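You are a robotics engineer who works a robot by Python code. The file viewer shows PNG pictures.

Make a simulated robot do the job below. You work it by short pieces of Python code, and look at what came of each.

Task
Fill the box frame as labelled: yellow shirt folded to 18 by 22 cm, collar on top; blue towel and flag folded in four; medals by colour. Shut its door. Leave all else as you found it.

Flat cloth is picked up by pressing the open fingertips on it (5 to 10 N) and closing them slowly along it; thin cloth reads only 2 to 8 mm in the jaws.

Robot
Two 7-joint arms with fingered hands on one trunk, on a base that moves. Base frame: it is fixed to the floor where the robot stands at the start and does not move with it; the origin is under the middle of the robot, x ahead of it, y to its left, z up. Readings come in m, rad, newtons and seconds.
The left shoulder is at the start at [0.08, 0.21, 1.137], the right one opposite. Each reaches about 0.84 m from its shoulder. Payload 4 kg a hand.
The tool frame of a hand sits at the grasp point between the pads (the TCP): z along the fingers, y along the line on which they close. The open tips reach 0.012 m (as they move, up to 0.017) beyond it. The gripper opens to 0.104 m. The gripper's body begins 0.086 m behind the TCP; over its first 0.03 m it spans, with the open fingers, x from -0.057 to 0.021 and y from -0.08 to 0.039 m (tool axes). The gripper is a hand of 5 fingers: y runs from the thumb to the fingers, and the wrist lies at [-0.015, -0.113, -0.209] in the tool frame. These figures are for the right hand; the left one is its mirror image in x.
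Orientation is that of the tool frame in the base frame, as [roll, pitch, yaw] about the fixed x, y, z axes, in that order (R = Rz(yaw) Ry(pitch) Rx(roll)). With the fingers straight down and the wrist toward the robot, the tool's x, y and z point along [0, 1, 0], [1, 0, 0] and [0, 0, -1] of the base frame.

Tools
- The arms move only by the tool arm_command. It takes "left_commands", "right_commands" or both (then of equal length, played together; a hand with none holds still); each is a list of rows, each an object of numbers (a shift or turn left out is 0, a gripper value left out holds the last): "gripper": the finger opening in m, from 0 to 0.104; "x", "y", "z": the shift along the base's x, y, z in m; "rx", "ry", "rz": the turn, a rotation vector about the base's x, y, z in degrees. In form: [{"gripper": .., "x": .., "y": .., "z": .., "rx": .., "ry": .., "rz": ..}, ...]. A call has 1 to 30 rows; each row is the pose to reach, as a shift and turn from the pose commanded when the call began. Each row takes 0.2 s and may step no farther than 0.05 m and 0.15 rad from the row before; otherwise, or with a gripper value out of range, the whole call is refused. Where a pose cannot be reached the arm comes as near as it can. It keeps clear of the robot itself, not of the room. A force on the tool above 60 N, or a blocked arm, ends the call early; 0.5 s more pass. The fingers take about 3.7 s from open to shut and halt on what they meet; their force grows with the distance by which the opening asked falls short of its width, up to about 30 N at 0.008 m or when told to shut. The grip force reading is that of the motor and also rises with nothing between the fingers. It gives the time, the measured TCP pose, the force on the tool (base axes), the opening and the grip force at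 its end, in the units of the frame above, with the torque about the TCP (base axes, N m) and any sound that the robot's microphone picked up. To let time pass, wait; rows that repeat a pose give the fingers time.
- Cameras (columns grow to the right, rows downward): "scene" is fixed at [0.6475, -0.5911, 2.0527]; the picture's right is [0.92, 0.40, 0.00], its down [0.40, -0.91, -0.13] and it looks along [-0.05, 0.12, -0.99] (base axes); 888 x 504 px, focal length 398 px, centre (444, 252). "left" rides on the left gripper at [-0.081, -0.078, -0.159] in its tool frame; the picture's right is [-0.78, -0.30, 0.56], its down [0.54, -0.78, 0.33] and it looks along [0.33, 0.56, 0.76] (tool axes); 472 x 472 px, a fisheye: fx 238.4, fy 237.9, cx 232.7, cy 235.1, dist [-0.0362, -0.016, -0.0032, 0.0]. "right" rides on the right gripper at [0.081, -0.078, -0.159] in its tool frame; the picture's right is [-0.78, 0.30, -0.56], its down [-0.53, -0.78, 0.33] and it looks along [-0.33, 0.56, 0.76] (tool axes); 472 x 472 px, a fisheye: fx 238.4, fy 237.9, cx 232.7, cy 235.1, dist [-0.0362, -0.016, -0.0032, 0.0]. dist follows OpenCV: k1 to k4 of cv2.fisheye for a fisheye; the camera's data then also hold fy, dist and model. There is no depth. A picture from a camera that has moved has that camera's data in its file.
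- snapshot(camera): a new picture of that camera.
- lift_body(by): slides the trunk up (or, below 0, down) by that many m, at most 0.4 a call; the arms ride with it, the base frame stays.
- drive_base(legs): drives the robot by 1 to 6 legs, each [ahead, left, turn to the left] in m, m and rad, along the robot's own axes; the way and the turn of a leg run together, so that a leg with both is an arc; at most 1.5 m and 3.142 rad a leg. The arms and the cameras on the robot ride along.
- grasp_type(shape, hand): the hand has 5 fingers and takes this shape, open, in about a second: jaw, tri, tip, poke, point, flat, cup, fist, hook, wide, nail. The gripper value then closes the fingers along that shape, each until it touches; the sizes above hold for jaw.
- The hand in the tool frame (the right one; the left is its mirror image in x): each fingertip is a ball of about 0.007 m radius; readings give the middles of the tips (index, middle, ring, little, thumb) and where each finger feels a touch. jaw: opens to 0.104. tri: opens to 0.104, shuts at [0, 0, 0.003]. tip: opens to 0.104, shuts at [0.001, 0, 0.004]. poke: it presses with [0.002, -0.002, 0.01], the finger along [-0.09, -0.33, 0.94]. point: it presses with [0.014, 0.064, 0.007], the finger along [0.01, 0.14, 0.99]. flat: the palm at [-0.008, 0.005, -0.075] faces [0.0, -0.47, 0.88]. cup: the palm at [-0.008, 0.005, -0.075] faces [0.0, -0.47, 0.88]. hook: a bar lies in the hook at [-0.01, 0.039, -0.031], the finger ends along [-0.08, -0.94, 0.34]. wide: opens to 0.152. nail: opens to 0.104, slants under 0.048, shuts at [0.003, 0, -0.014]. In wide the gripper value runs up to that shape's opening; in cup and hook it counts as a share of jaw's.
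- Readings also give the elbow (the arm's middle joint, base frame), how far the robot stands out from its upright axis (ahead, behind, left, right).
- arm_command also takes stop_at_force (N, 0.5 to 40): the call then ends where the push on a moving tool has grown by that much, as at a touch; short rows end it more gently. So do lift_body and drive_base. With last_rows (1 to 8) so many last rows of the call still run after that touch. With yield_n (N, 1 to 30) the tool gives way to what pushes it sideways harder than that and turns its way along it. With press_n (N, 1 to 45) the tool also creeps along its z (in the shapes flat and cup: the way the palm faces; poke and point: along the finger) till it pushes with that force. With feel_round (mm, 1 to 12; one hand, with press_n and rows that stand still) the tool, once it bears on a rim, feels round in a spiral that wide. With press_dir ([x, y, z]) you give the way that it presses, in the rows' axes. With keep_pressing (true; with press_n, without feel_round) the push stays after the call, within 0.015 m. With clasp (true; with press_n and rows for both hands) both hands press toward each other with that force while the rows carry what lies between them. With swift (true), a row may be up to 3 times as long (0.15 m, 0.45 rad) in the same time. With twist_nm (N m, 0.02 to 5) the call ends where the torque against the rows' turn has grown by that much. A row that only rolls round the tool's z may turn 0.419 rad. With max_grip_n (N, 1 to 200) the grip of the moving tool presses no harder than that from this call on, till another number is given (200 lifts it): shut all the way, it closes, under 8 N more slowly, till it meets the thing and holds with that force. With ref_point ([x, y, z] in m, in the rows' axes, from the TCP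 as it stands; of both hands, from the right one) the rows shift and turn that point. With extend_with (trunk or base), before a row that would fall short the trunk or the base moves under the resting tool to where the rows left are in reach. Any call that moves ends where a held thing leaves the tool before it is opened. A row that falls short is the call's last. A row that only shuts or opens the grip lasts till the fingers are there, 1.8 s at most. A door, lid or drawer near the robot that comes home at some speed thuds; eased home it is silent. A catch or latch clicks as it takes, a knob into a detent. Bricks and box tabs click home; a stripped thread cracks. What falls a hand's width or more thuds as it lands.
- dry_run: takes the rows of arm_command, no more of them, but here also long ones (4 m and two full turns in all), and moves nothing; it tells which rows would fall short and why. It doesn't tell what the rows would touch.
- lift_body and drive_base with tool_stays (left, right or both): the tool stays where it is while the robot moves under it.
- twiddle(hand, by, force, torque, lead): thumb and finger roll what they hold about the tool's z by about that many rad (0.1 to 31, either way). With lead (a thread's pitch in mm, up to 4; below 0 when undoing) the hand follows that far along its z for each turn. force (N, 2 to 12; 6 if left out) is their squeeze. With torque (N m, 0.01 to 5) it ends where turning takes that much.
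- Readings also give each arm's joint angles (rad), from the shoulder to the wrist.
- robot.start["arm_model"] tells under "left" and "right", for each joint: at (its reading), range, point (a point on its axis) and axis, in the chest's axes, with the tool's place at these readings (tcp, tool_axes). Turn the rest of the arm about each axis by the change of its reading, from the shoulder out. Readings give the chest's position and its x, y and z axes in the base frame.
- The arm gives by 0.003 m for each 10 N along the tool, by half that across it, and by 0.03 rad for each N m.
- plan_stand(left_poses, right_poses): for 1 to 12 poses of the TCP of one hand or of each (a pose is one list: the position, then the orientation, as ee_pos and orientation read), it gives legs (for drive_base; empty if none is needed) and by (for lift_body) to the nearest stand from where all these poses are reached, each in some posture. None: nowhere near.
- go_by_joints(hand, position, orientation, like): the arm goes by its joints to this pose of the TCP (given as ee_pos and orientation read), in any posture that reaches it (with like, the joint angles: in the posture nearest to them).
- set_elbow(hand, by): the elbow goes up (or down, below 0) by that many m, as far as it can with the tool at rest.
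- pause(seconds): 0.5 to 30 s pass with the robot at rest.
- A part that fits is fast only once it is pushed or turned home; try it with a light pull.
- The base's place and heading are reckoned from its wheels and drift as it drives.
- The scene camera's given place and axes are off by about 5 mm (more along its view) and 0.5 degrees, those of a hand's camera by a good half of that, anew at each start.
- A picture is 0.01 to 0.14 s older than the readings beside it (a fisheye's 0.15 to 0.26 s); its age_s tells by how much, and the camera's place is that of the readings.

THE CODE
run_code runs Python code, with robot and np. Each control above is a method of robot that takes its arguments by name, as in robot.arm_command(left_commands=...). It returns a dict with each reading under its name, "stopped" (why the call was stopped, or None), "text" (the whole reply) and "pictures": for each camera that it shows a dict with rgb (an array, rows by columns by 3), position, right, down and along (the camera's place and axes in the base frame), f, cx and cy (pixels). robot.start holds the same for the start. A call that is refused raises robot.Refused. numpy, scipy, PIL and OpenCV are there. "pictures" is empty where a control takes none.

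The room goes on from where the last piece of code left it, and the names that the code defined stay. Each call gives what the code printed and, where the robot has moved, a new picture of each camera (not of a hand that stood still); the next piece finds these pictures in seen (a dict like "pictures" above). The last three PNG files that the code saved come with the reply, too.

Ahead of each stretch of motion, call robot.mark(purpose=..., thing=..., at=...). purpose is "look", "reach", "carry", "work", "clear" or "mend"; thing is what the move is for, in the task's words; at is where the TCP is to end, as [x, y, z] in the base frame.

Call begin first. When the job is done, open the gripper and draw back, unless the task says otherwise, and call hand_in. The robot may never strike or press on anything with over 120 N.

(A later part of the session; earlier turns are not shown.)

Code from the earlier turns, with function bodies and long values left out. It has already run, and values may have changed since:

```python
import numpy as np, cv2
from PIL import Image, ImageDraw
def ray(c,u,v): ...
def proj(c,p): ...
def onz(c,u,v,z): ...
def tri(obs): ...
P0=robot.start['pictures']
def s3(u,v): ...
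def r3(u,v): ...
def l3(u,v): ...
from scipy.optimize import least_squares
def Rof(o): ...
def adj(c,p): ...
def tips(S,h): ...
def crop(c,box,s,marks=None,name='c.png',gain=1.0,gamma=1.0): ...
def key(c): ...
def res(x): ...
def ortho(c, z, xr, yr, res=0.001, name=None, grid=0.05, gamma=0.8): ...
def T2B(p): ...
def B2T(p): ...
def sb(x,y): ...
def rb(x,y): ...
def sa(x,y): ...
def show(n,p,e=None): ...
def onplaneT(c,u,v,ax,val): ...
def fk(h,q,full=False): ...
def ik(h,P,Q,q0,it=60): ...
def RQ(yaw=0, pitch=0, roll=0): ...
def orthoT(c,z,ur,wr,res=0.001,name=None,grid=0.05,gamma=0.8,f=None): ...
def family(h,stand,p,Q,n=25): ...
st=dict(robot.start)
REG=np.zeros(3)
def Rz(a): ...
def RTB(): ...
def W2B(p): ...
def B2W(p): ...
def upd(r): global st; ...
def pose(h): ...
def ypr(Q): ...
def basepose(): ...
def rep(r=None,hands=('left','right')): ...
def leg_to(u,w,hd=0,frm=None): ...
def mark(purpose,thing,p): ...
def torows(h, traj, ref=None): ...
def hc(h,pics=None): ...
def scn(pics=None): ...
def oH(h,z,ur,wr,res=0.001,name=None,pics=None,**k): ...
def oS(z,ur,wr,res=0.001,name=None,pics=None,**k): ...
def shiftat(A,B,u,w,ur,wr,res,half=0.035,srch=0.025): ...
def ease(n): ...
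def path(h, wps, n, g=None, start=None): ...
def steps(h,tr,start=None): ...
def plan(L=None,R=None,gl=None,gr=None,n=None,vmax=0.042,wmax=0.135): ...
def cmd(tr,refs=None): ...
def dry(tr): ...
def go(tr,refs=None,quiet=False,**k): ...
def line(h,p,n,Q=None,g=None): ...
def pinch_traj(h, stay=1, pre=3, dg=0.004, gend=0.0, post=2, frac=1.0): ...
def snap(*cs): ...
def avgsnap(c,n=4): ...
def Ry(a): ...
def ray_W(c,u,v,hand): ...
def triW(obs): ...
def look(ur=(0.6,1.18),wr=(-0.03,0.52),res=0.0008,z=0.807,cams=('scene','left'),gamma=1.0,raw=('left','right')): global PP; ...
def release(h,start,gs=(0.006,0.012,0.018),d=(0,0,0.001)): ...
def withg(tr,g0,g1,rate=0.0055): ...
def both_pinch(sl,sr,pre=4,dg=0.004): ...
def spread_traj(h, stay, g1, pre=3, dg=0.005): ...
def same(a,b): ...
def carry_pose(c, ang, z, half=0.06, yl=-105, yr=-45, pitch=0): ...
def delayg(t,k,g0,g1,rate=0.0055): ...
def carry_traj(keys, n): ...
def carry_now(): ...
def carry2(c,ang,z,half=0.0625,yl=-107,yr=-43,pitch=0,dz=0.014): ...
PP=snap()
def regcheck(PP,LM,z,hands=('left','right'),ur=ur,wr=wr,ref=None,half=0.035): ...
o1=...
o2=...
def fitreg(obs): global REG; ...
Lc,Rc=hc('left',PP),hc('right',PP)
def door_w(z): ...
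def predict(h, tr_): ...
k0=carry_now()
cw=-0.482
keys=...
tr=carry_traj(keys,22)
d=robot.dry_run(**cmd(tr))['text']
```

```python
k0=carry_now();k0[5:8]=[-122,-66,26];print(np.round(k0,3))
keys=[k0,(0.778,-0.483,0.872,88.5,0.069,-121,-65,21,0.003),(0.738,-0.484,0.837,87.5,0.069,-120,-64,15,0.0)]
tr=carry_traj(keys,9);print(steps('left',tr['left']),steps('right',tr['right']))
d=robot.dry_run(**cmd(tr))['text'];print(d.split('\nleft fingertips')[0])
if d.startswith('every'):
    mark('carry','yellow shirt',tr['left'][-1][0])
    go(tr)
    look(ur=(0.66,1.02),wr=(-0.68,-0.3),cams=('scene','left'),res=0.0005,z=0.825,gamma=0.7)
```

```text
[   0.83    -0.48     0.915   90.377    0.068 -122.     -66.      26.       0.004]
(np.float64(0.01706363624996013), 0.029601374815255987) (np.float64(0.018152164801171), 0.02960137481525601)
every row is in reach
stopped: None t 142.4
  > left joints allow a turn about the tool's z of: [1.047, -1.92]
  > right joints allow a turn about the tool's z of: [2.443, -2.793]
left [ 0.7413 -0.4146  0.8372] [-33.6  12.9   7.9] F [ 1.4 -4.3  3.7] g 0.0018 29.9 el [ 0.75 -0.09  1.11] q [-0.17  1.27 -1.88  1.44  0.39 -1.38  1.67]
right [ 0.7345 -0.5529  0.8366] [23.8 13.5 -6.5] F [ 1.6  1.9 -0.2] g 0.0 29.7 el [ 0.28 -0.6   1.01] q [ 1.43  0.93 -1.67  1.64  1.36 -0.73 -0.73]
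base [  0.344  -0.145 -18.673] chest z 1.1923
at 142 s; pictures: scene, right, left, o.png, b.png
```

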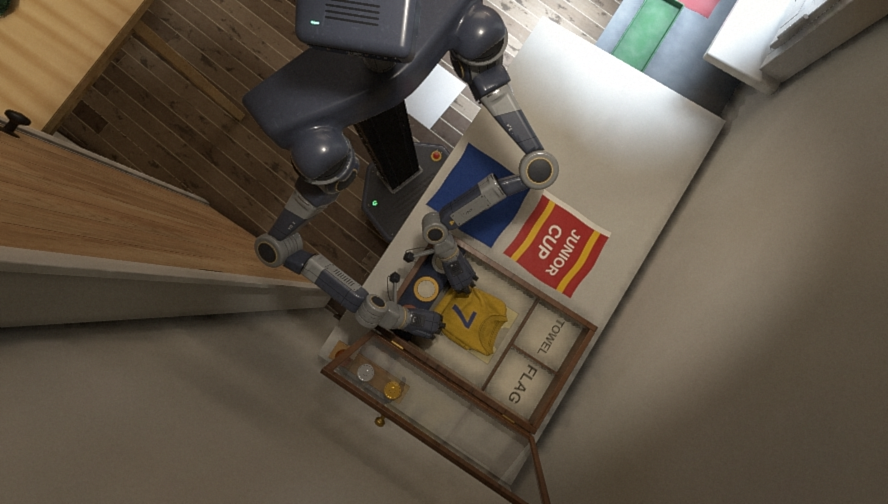

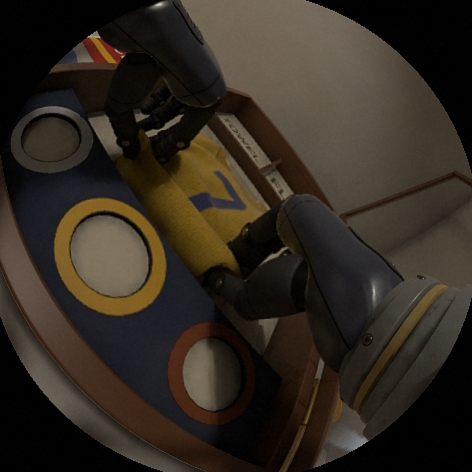

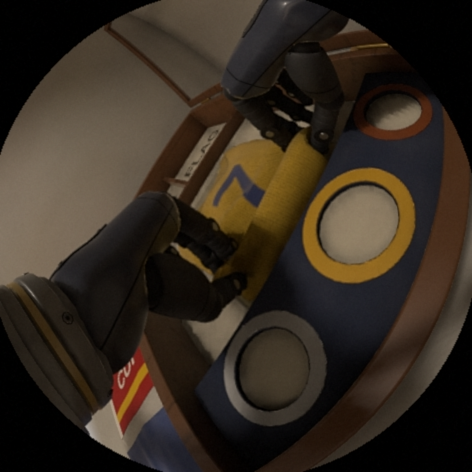

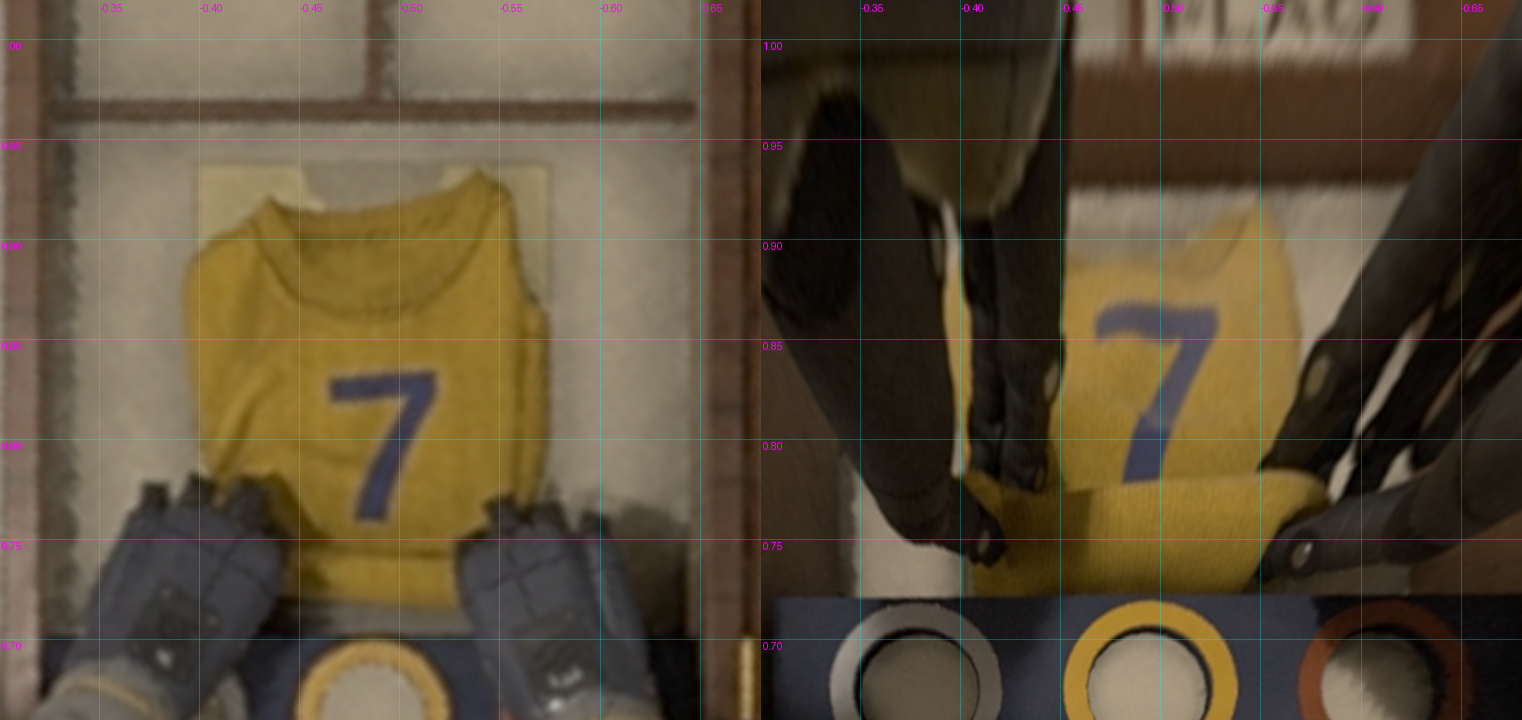

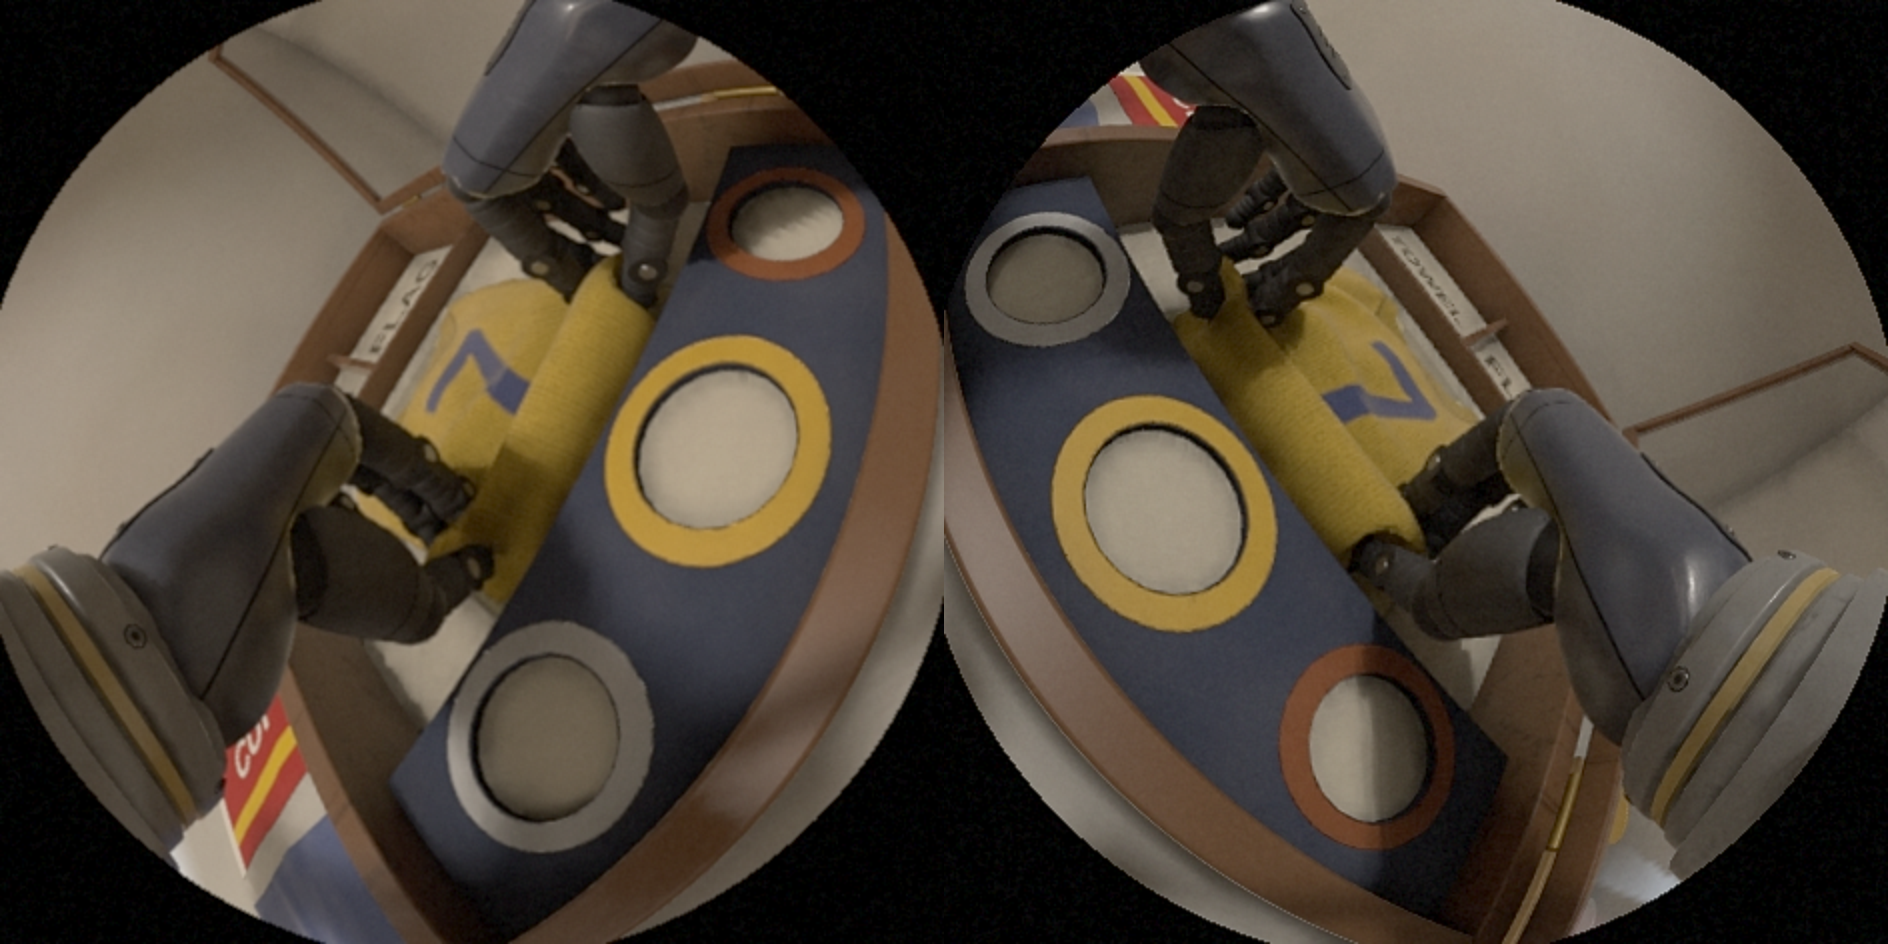

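```python
Prings=dict(PP);REGrings=REG.copy()
def wpath(h,wps,n,start=None): return path(h,wps,n,None,start)
sl,sr=pose('left'),pose('right')
tl=release('left',sl,gs=(0.007,0.0125,0.018,0.0235),d=(-0.0012,0,0.001));trr=release('right',sr,gs=(0.007,0.0125,0.018,0.0235),d=(-0.0012,0,0.001))
tl+=withg(wpath('left',[(tl[-1][0]+[-0.012,0,0.025],None),((0.73,-0.39,0.92),Ry(6)@RQ(-31)),((0.783,-0.166,0.935),RQ(-31))],13,start=tl[-1][:2]),0.0235,0.03)
trr+=withg(wpath('right',[(trr[-1][0]+[-0.012,0,0.025],None),((0.722,-0.535,0.92),Ry(6)@RQ(20)),((0.718,-0.361,0.935),RQ(-7))],13,start=trr[-1][:2]),0.0235,0.03)
tr={'left':tl,'right':trr};print(steps('left',tl),steps('right',trr))
d=robot.dry_run(**cmd(tr))['text'];print(d.split('\nleft fingertips')[0])
if d.startswith('every'):
    mark('clear','yellow shirt',tl[-1][0])
    go(tr)
    look(ur=(0.66,1.02),wr=(-0.68,-0.3),cams=('scene',),res=0.0004,z=0.828,gamma=0.7)
```

```text
(np.float64(0.03173933194122355), 0.07274887614469373) (np.float64(0.026219970159428778), 0.07242493842253134)
every row is in reach
stopped: None t 150.4
  > left joints allow a turn about the tool's z of: [3.84, -1.92]
  > right joints allow a turn about the tool's z of: [1.745, -3.84]
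left [ 0.7841 -0.1639  0.9336] [-30.9  -0.2  -0.1] F [-0.9 -1.7  2.9] g 0.0283 0.1 el [0.73 0.21 1.17] q [ 0.88  1.47 -1.74  2.16  0.79 -1.22  1.22]
right [ 0.7195 -0.36    0.9353] [-6.9 -0.  -0.2] F [ 1.2 -3.   0.1] g 0.0322 0.2 el [ 0.46 -0.61  1.06] q [ 0.74  1.12 -1.53  2.12  0.62 -1.52  1.05]
base [  0.344  -0.145 -18.673] chest z 1.1916
at 150 s; pictures: scene, right, left, o.png, b.png
```

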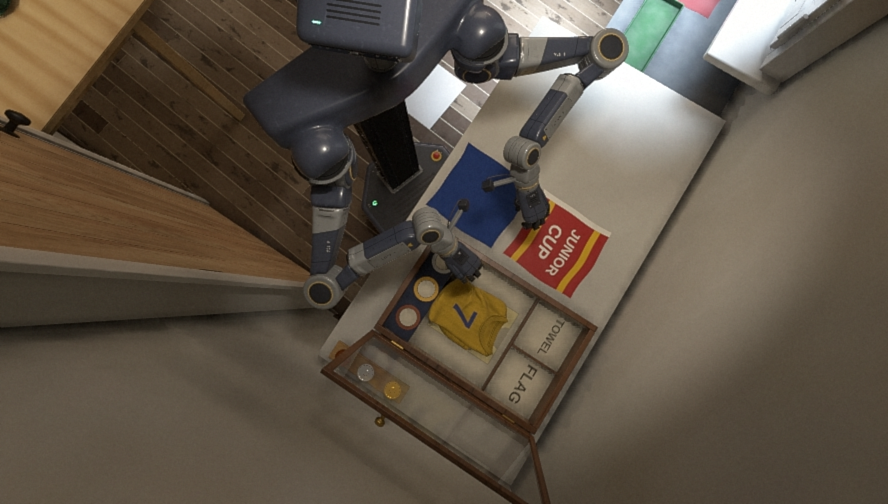

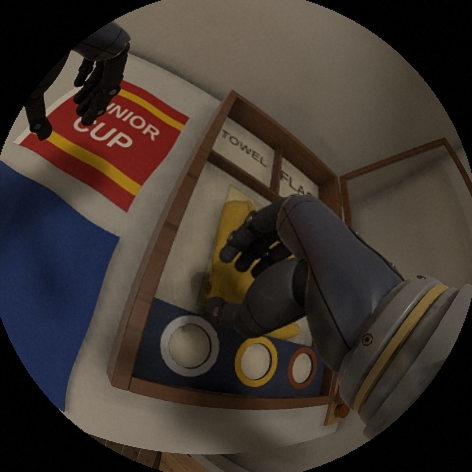

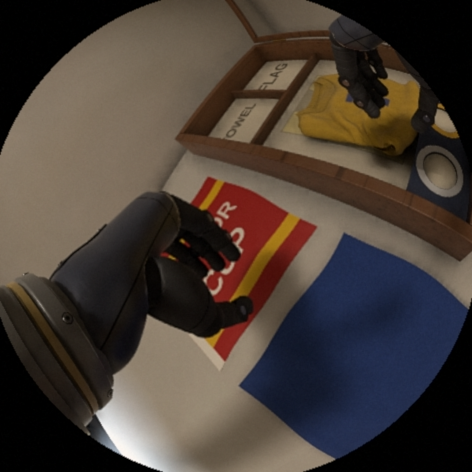

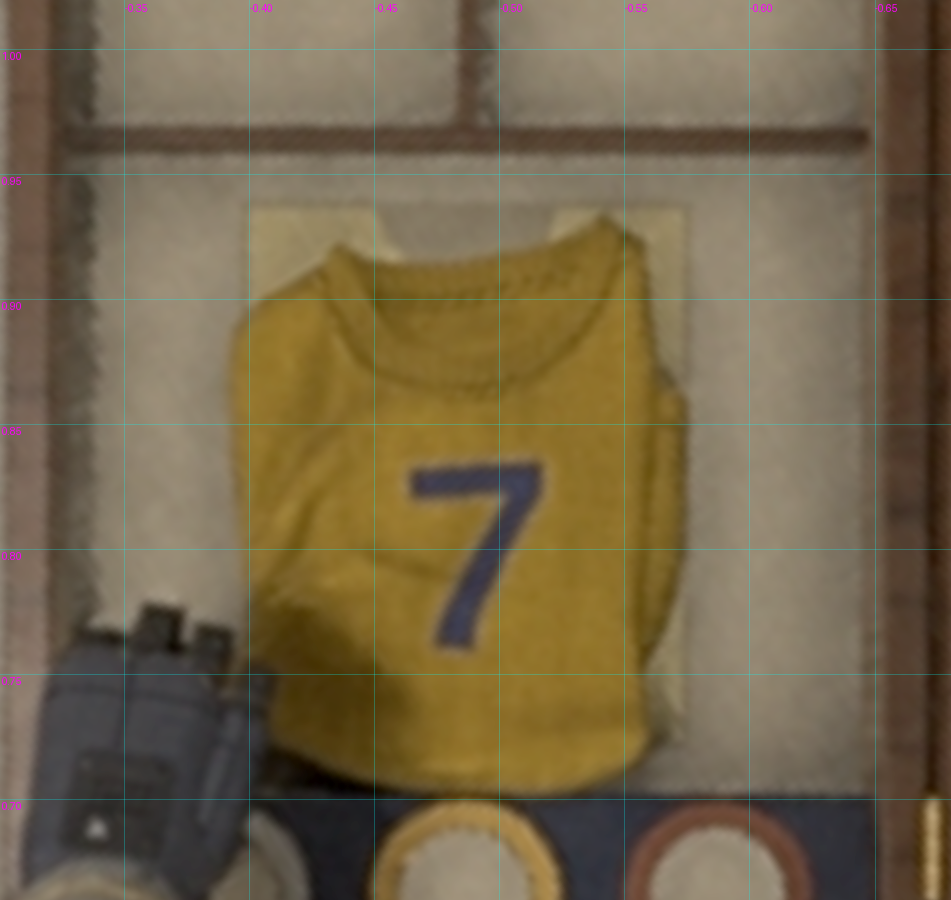

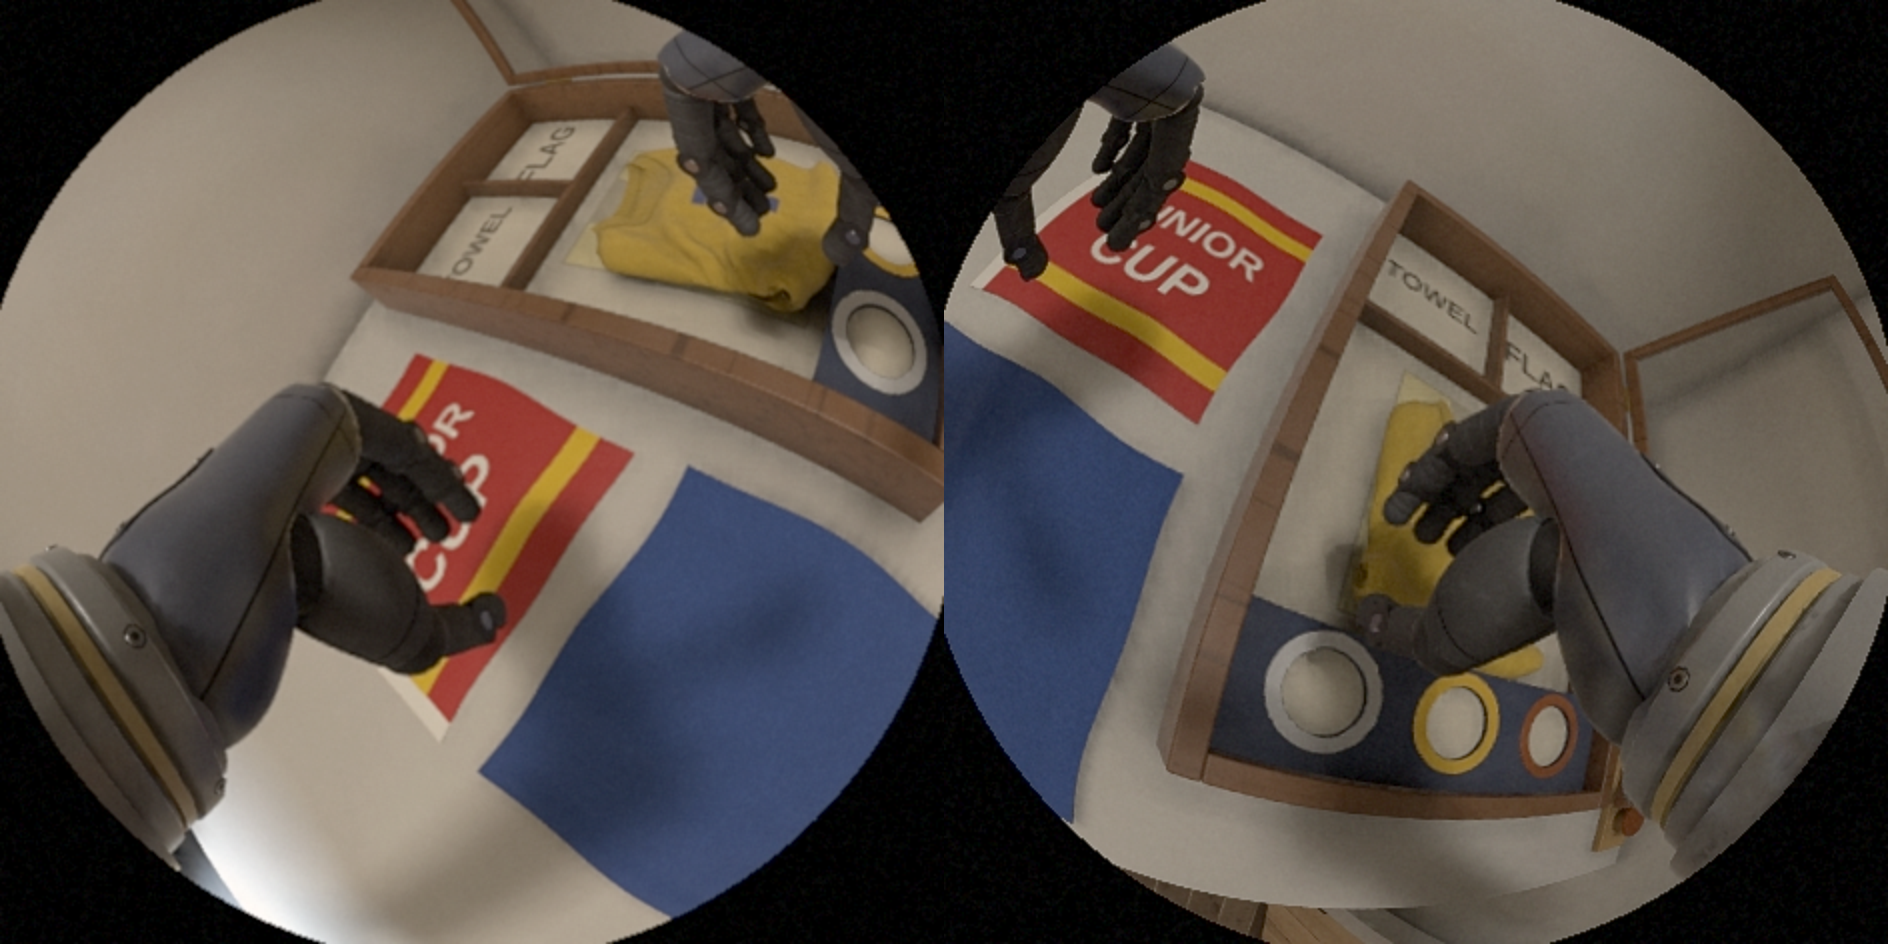

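```python
mark('reach','blue towel',(0.643,-0.04,0.93))
rep(robot.drive_base(legs=[leg_to(0.225,-0.16,0)]))
PP=snap()
o1=regcheck(PP,[(0.52,-0.015),(0.515,-0.262),(0.765,-0.023),(0.762,-0.267),(0.81,-0.24),(0.96,-0.1),(0.91,-0.18),(1.03,-0.04),(1.03,-0.25),(0.85,-0.04)],0.803)
look(ur=(0.47,1.1),wr=(-0.68,0.05),cams=('scene',),res=0.0007,z=0.803,gamma=0.7)
```

```text
stopped: None t 152.3
left [ 0.6465 -0.0347  0.9344] [-12.   -0.1  -0. ] F [-0.5 -0.1  0.3] g 0.0283 0.1 el [0.48 0.3  1.17] q [ 0.88  1.47 -1.74  2.16  0.79 -1.22  1.22]
right [ 0.6482 -0.2413  0.936 ] [11.9 -0.1 -0.2] F [ 2.3 -1.3 -0.1] g 0.0322 0.0 el [ 0.49 -0.56  1.06] q [ 0.74  1.12 -1.53  2.12  0.63 -1.52  1.05]
base [ 0.22  -0.155  0.12 ] chest z 1.1916
left (0.52, -0.015) [-0.007  0.005  0.929]
left (0.762, -0.267) [0.    0.002 0.949]
left (0.81, -0.24) [-0.003  0.004  0.968]
left (0.96, -0.1) [-0.003  0.007  0.961]
left (0.91, -0.18) [-0.003  0.006  0.959]
left (1.03, -0.04) [-0.001  0.008  0.936]
left (1.03, -0.25) [-0.001  0.007  0.922]
right (0.515, -0.262) [-0.004  0.     0.894]
right (0.765, -0.023) [-0.002  0.005  0.983]
right (0.96, -0.1) [-0.005  0.005  0.972]
right (0.91, -0.18) [-0.004  0.005  0.972]
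right (1.03, -0.04) [-0.004  0.006  0.965]
right (1.03, -0.25) [-0.004  0.006  0.944]
right (0.85, -0.04) [-0.006  0.005  0.982]
at 152 s; pictures: scene, right, left, o.png, b.png
```

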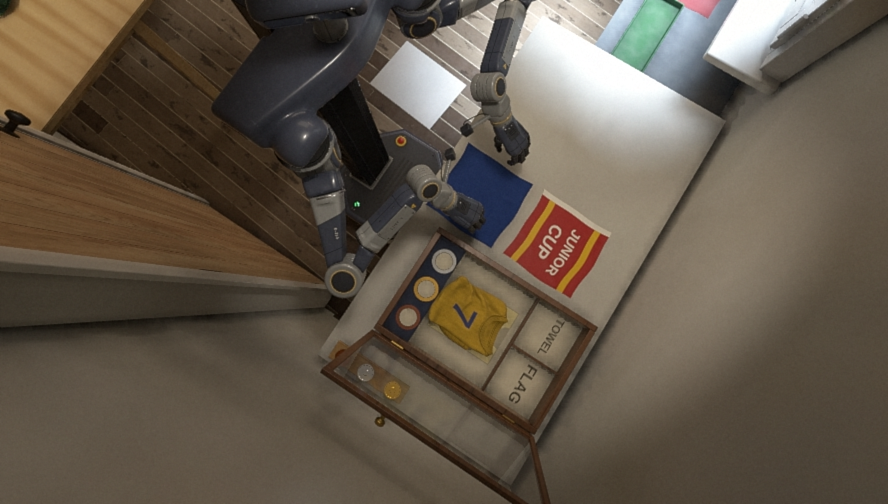

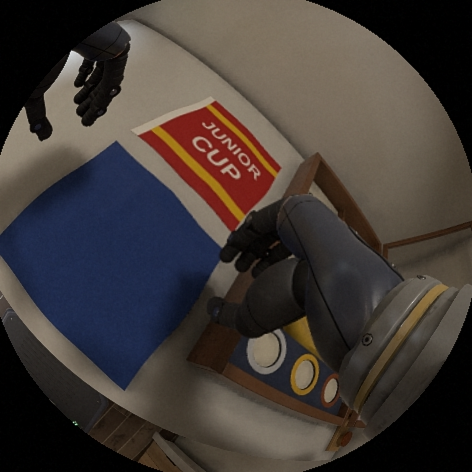

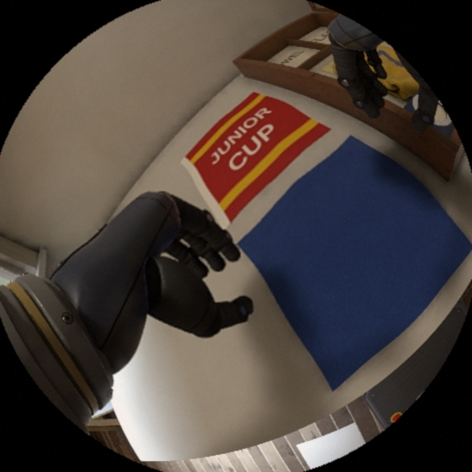

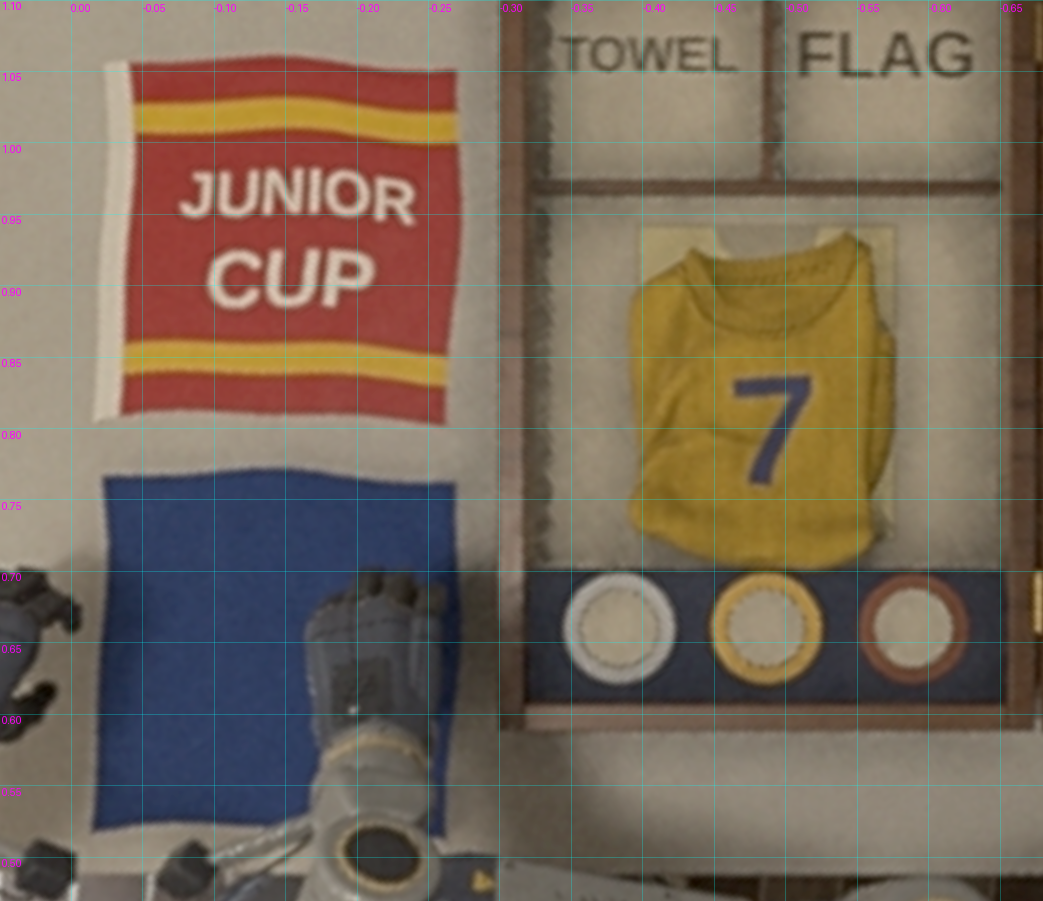

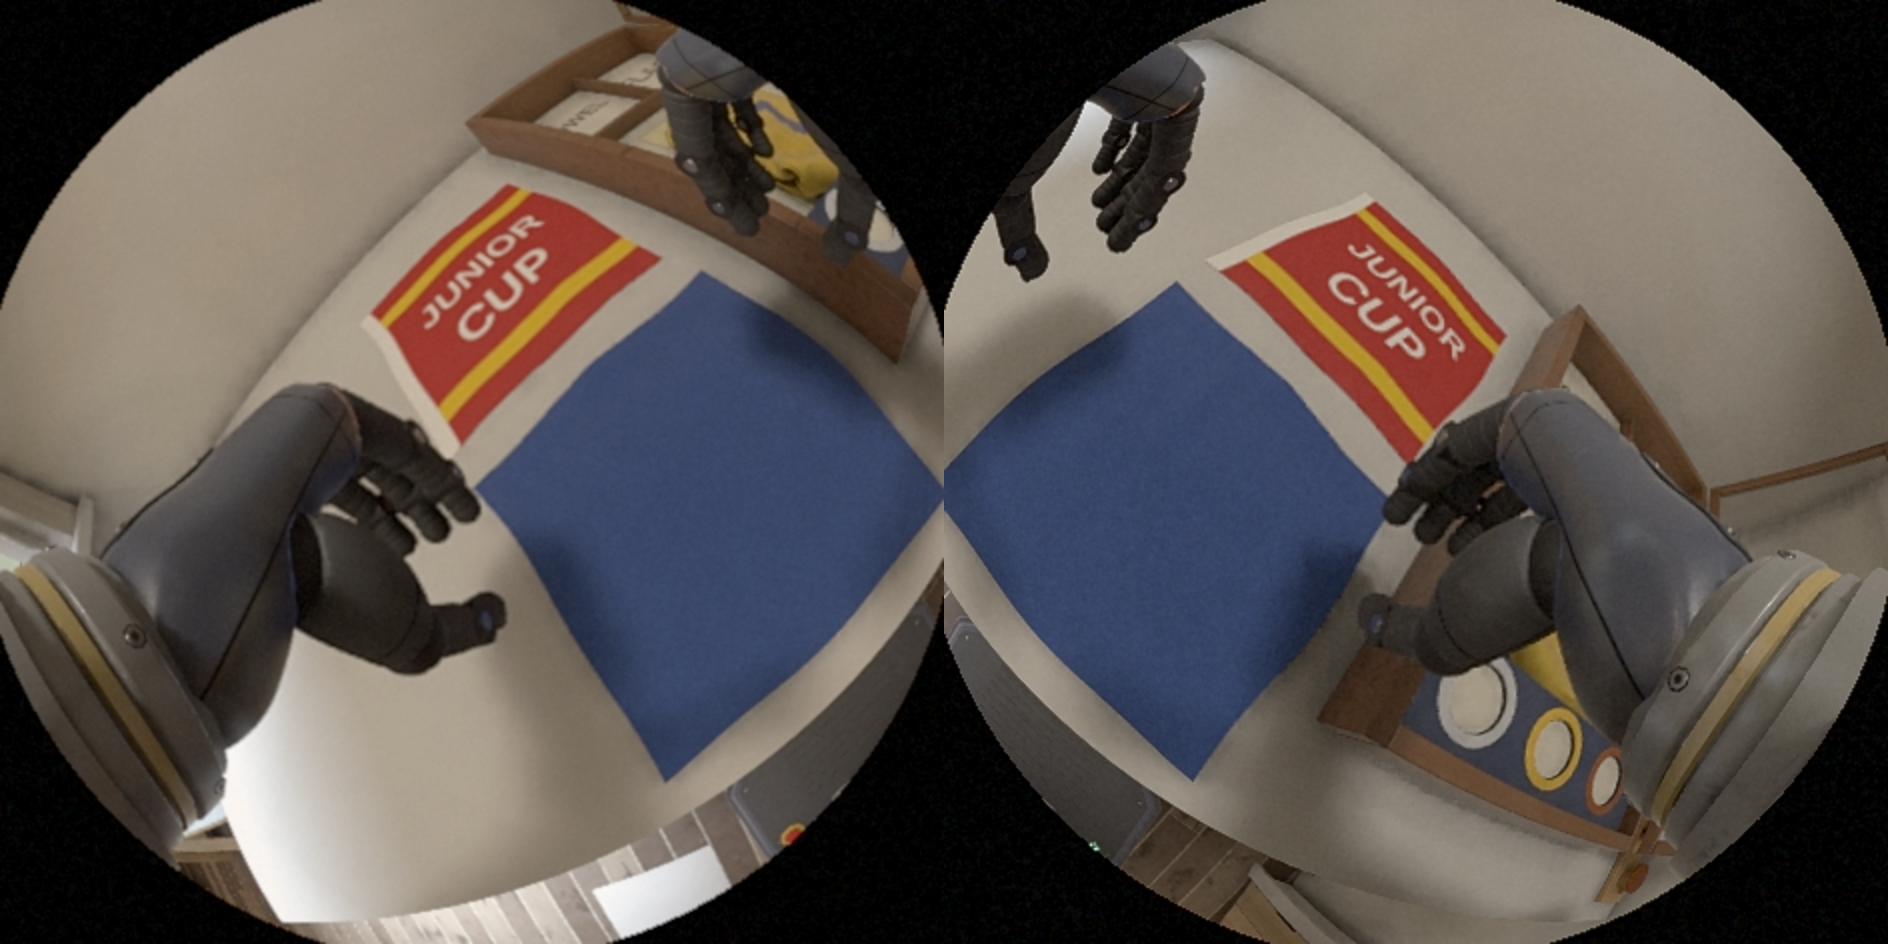

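```python
fitreg(o1)
mark('reach','blue towel',(0.644,-0.042,0.814))
tr=plan(L=[((0.644,-0.042,0.85),RQ(-8)),((0.644,-0.042,0.8145),RQ(-8))],R=[((0.64,-0.249,0.85),RQ(8)),((0.64,-0.249,0.8145),RQ(8))],n=7)
d=robot.dry_run(**cmd(tr))['text'];print(d.split('\nleft fingertips')[0])
if d.startswith('every'):
    go(tr)
    mark('work','blue towel',(0.644,-0.042,0.811))
    go(both_pinch(0,0,pre=4,dg=0.004),press_n=6)
    look(ur=(0.48,0.82),wr=(-0.32,0.04),cams=('left','right'),res=0.0005,z=0.802,gamma=0.6)
```

```text
REG [-0.0013 -0.0038  0.0021]
every row is in reach
stopped: None t 154.1
  > left joints allow a turn about the tool's z of: [1.047, -1.92]
  > right joints allow a turn about the tool's z of: [0.873, -0.873]
left [ 0.6443 -0.0421  0.815 ] [-7.9 -0.1  0.1] F [-0.7 -1.2  4.2] g 0.0286 0.0 el [0.48 0.28 1.09] q [ 0.86  1.19 -2.08  2.01  0.34 -1.14  1.42]
right [ 0.6403 -0.2492  0.8142] [ 8.3  0.1 -0. ] F [1.3 0.4 0.9] g 0.0322 7.3 el [ 0.44 -0.57  1.01] q [ 0.89  0.91 -1.94  1.98  0.24 -1.27  1.17]
base [ 0.223 -0.155 -0.36 ] chest z 1.1919
stopped: None t 160.0
  > left joints allow a turn about the tool's z of: [1.047, -1.92]
  > right joints allow a turn about the tool's z of: [1.047, -0.873]
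left [ 0.6446 -0.0419  0.8144] [-7.9 -0.1  0.1] F [ 1.  -0.4  8. ] g 0.0021 29.5 el [0.48 0.28 1.09] q [ 0.86  1.19 -2.08  2.    0.33 -1.14  1.42]
right [ 0.6407 -0.2495  0.8128] [8.3 0.3 0.1] F [ 0.4 -2.4  6.1] g 0.0047 29.9 el [ 0.44 -0.57  1.01] q [ 0.89  0.91 -1.94  1.98  0.23 -1.26  1.17]
base [ 0.223 -0.155 -0.36 ] chest z 1.1918
at 160 s; pictures: scene, right, left, o.png, b.png
```

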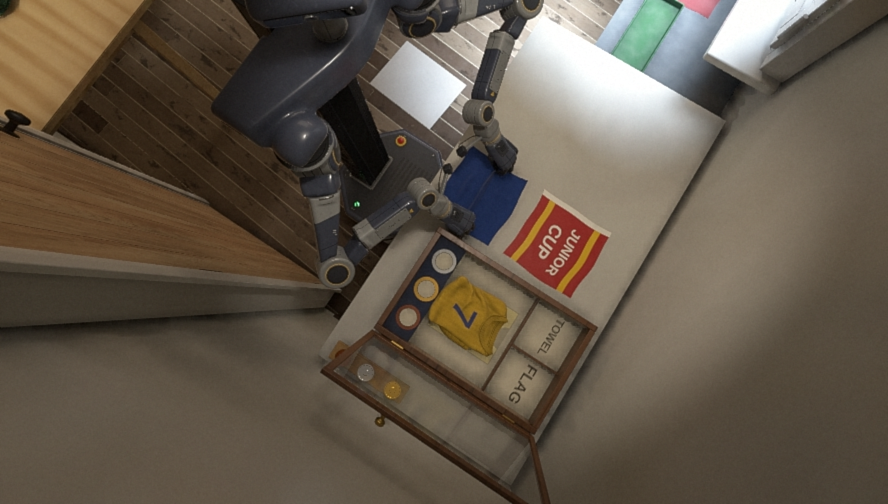

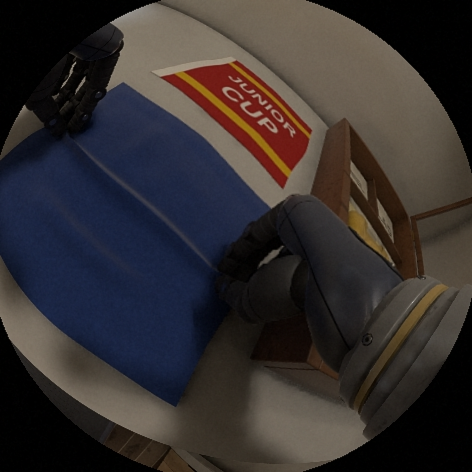

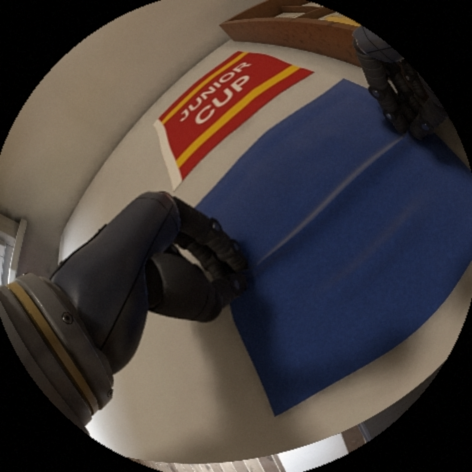

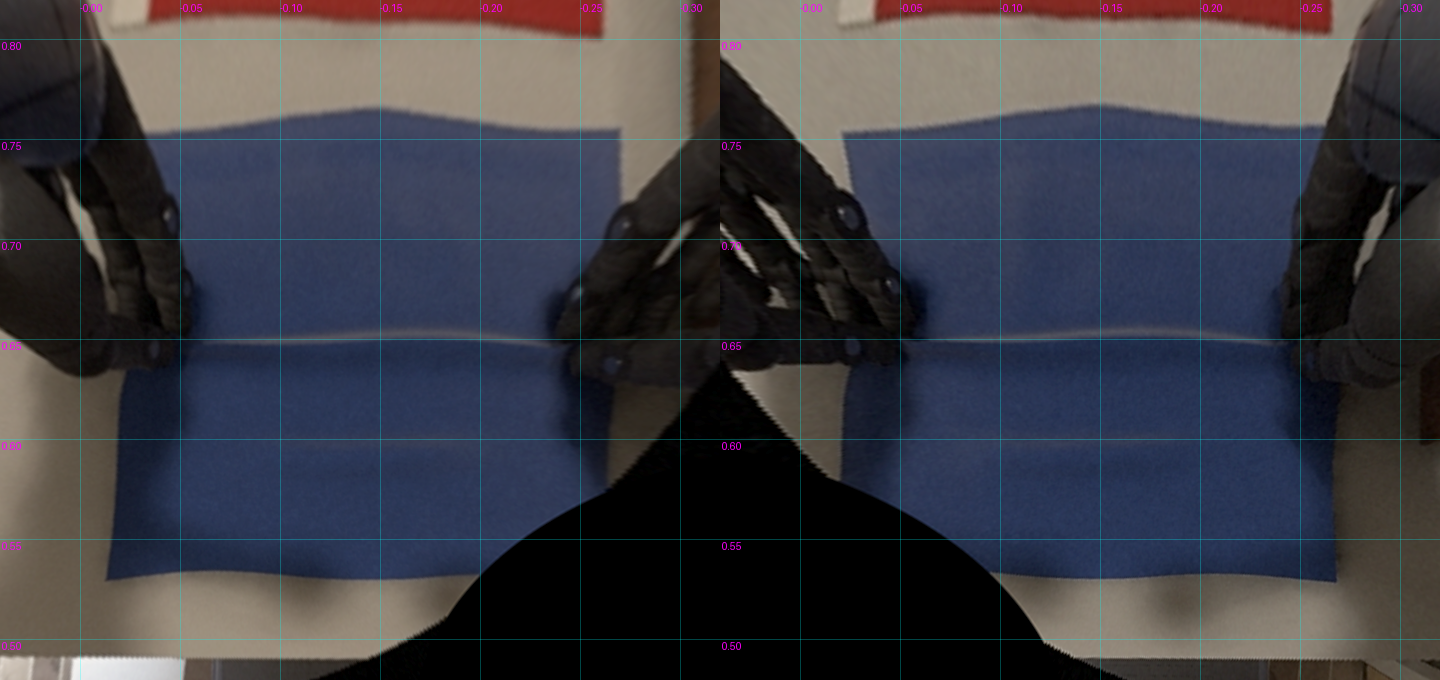

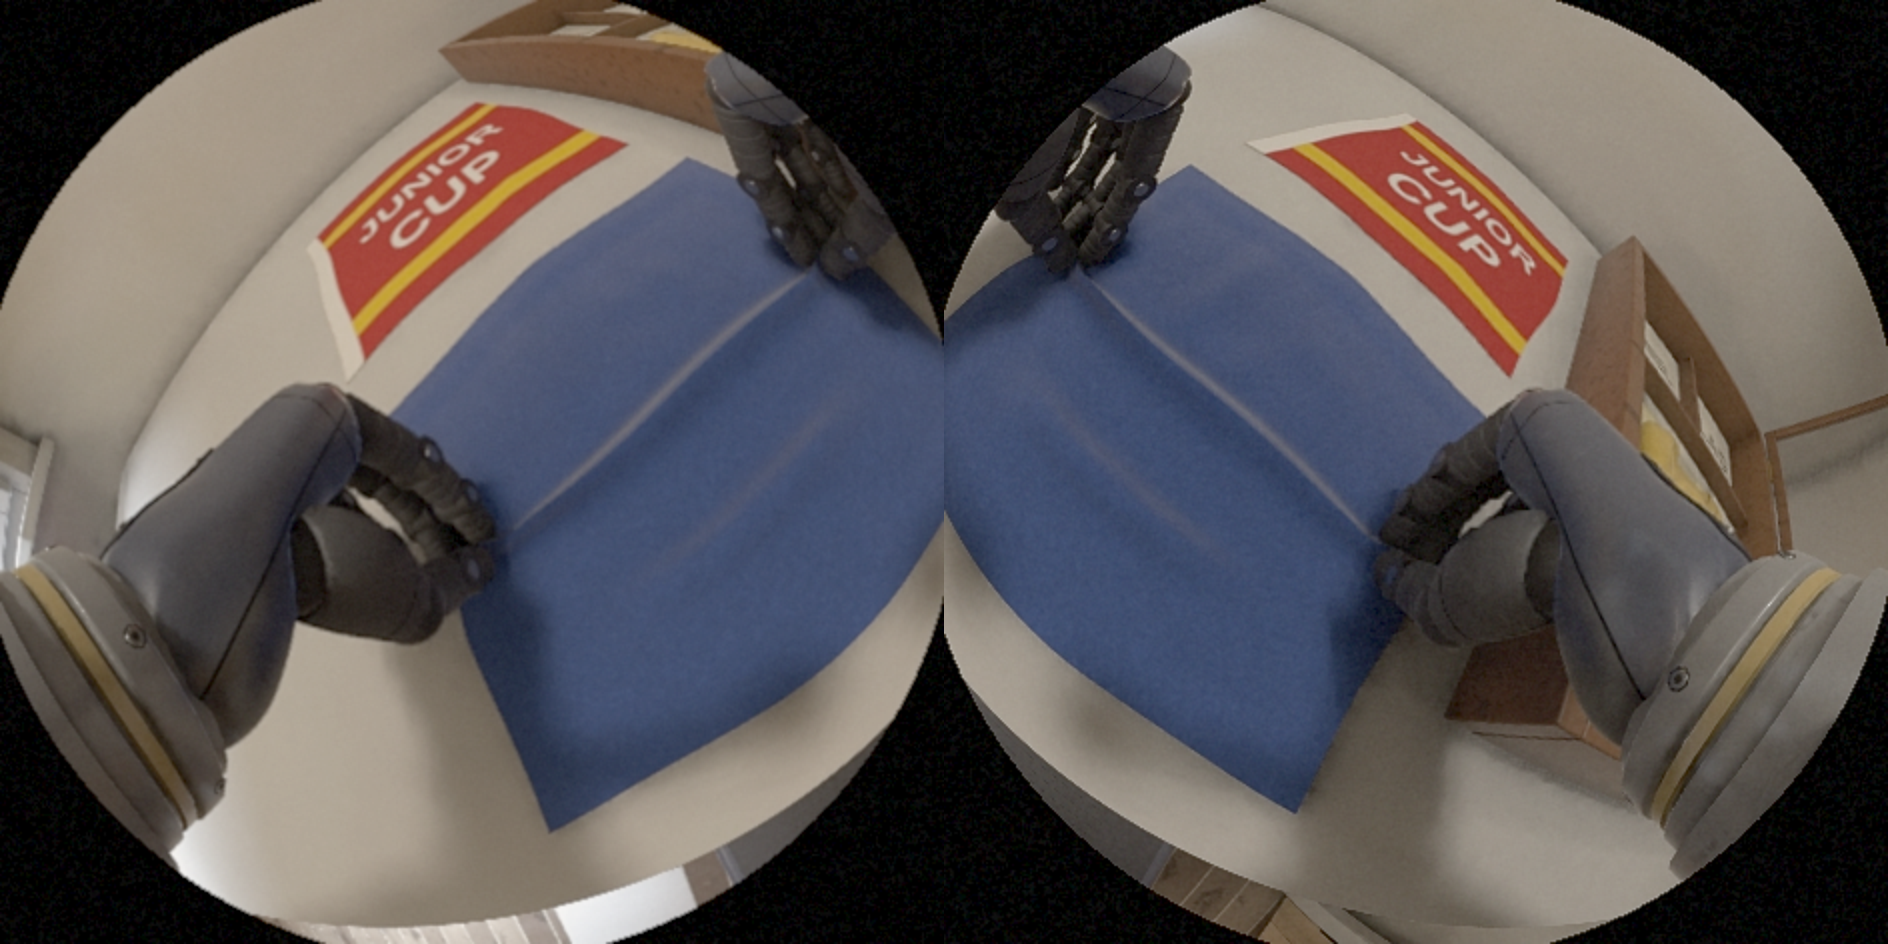

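```python
def two(prof,wl,wr_,yl,yr,dul=0.0):
    return plan_args([((u+dul,wl,z),Ry(p)@RQ(yl)) for u,z,p in prof],[((u,wr_,z),Ry(p)@RQ(yr)) for u,z,p in prof])
def plan_args(L,R): return dict(L=L,R=R)
tr=plan(**two([(0.647,0.87,0),(0.69,0.942,8),(0.765,0.953,18)],-0.041,-0.2505,-8,8),vmax=0.028)
d=robot.dry_run(**cmd(tr))['text'];print(len(tr['left']),d.split('\nleft fingertips')[0])
def rawlook(gamma=0.6):
    global PP
    PP=snap();Image.fromarray(np.hstack([np.array(crop(PP[h],(0,0,472,472),2,None,None,gamma=gamma)) for h in('left','right')])).save('b.png')
if d.startswith('every'):
    mark('work','blue towel',tr['left'][-1][0])
    go(tr);rawlook()
```

```text
12 every row is in reach
stopped: None t 162.9
  > left joints allow a turn about the tool's z of: [0.524, -1.92]
  > right joints allow a turn about the tool's z of: [1.047, -3.84]
left [ 0.7655 -0.0411  0.9504] [-8.7 17.6  2.5] F [ 1.2 -1.6  2.7] g 0.0016 30.0 el [0.5  0.28 1.14] q [ 0.79  1.39 -1.75  1.95  0.4  -1.12  1.31]
right [ 0.7646 -0.2501  0.9499] [ 8.4 17.3 -2.7] F [ 1.6  0.2 -1.2] g 0.0021 30.1 el [ 0.49 -0.56  1.06] q [ 0.7   1.11 -1.55  1.92  0.3  -1.27  1.07]
base [ 0.223 -0.155 -0.36 ] chest z 1.1919
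at 163 s; pictures: scene, right, left, b.png
```

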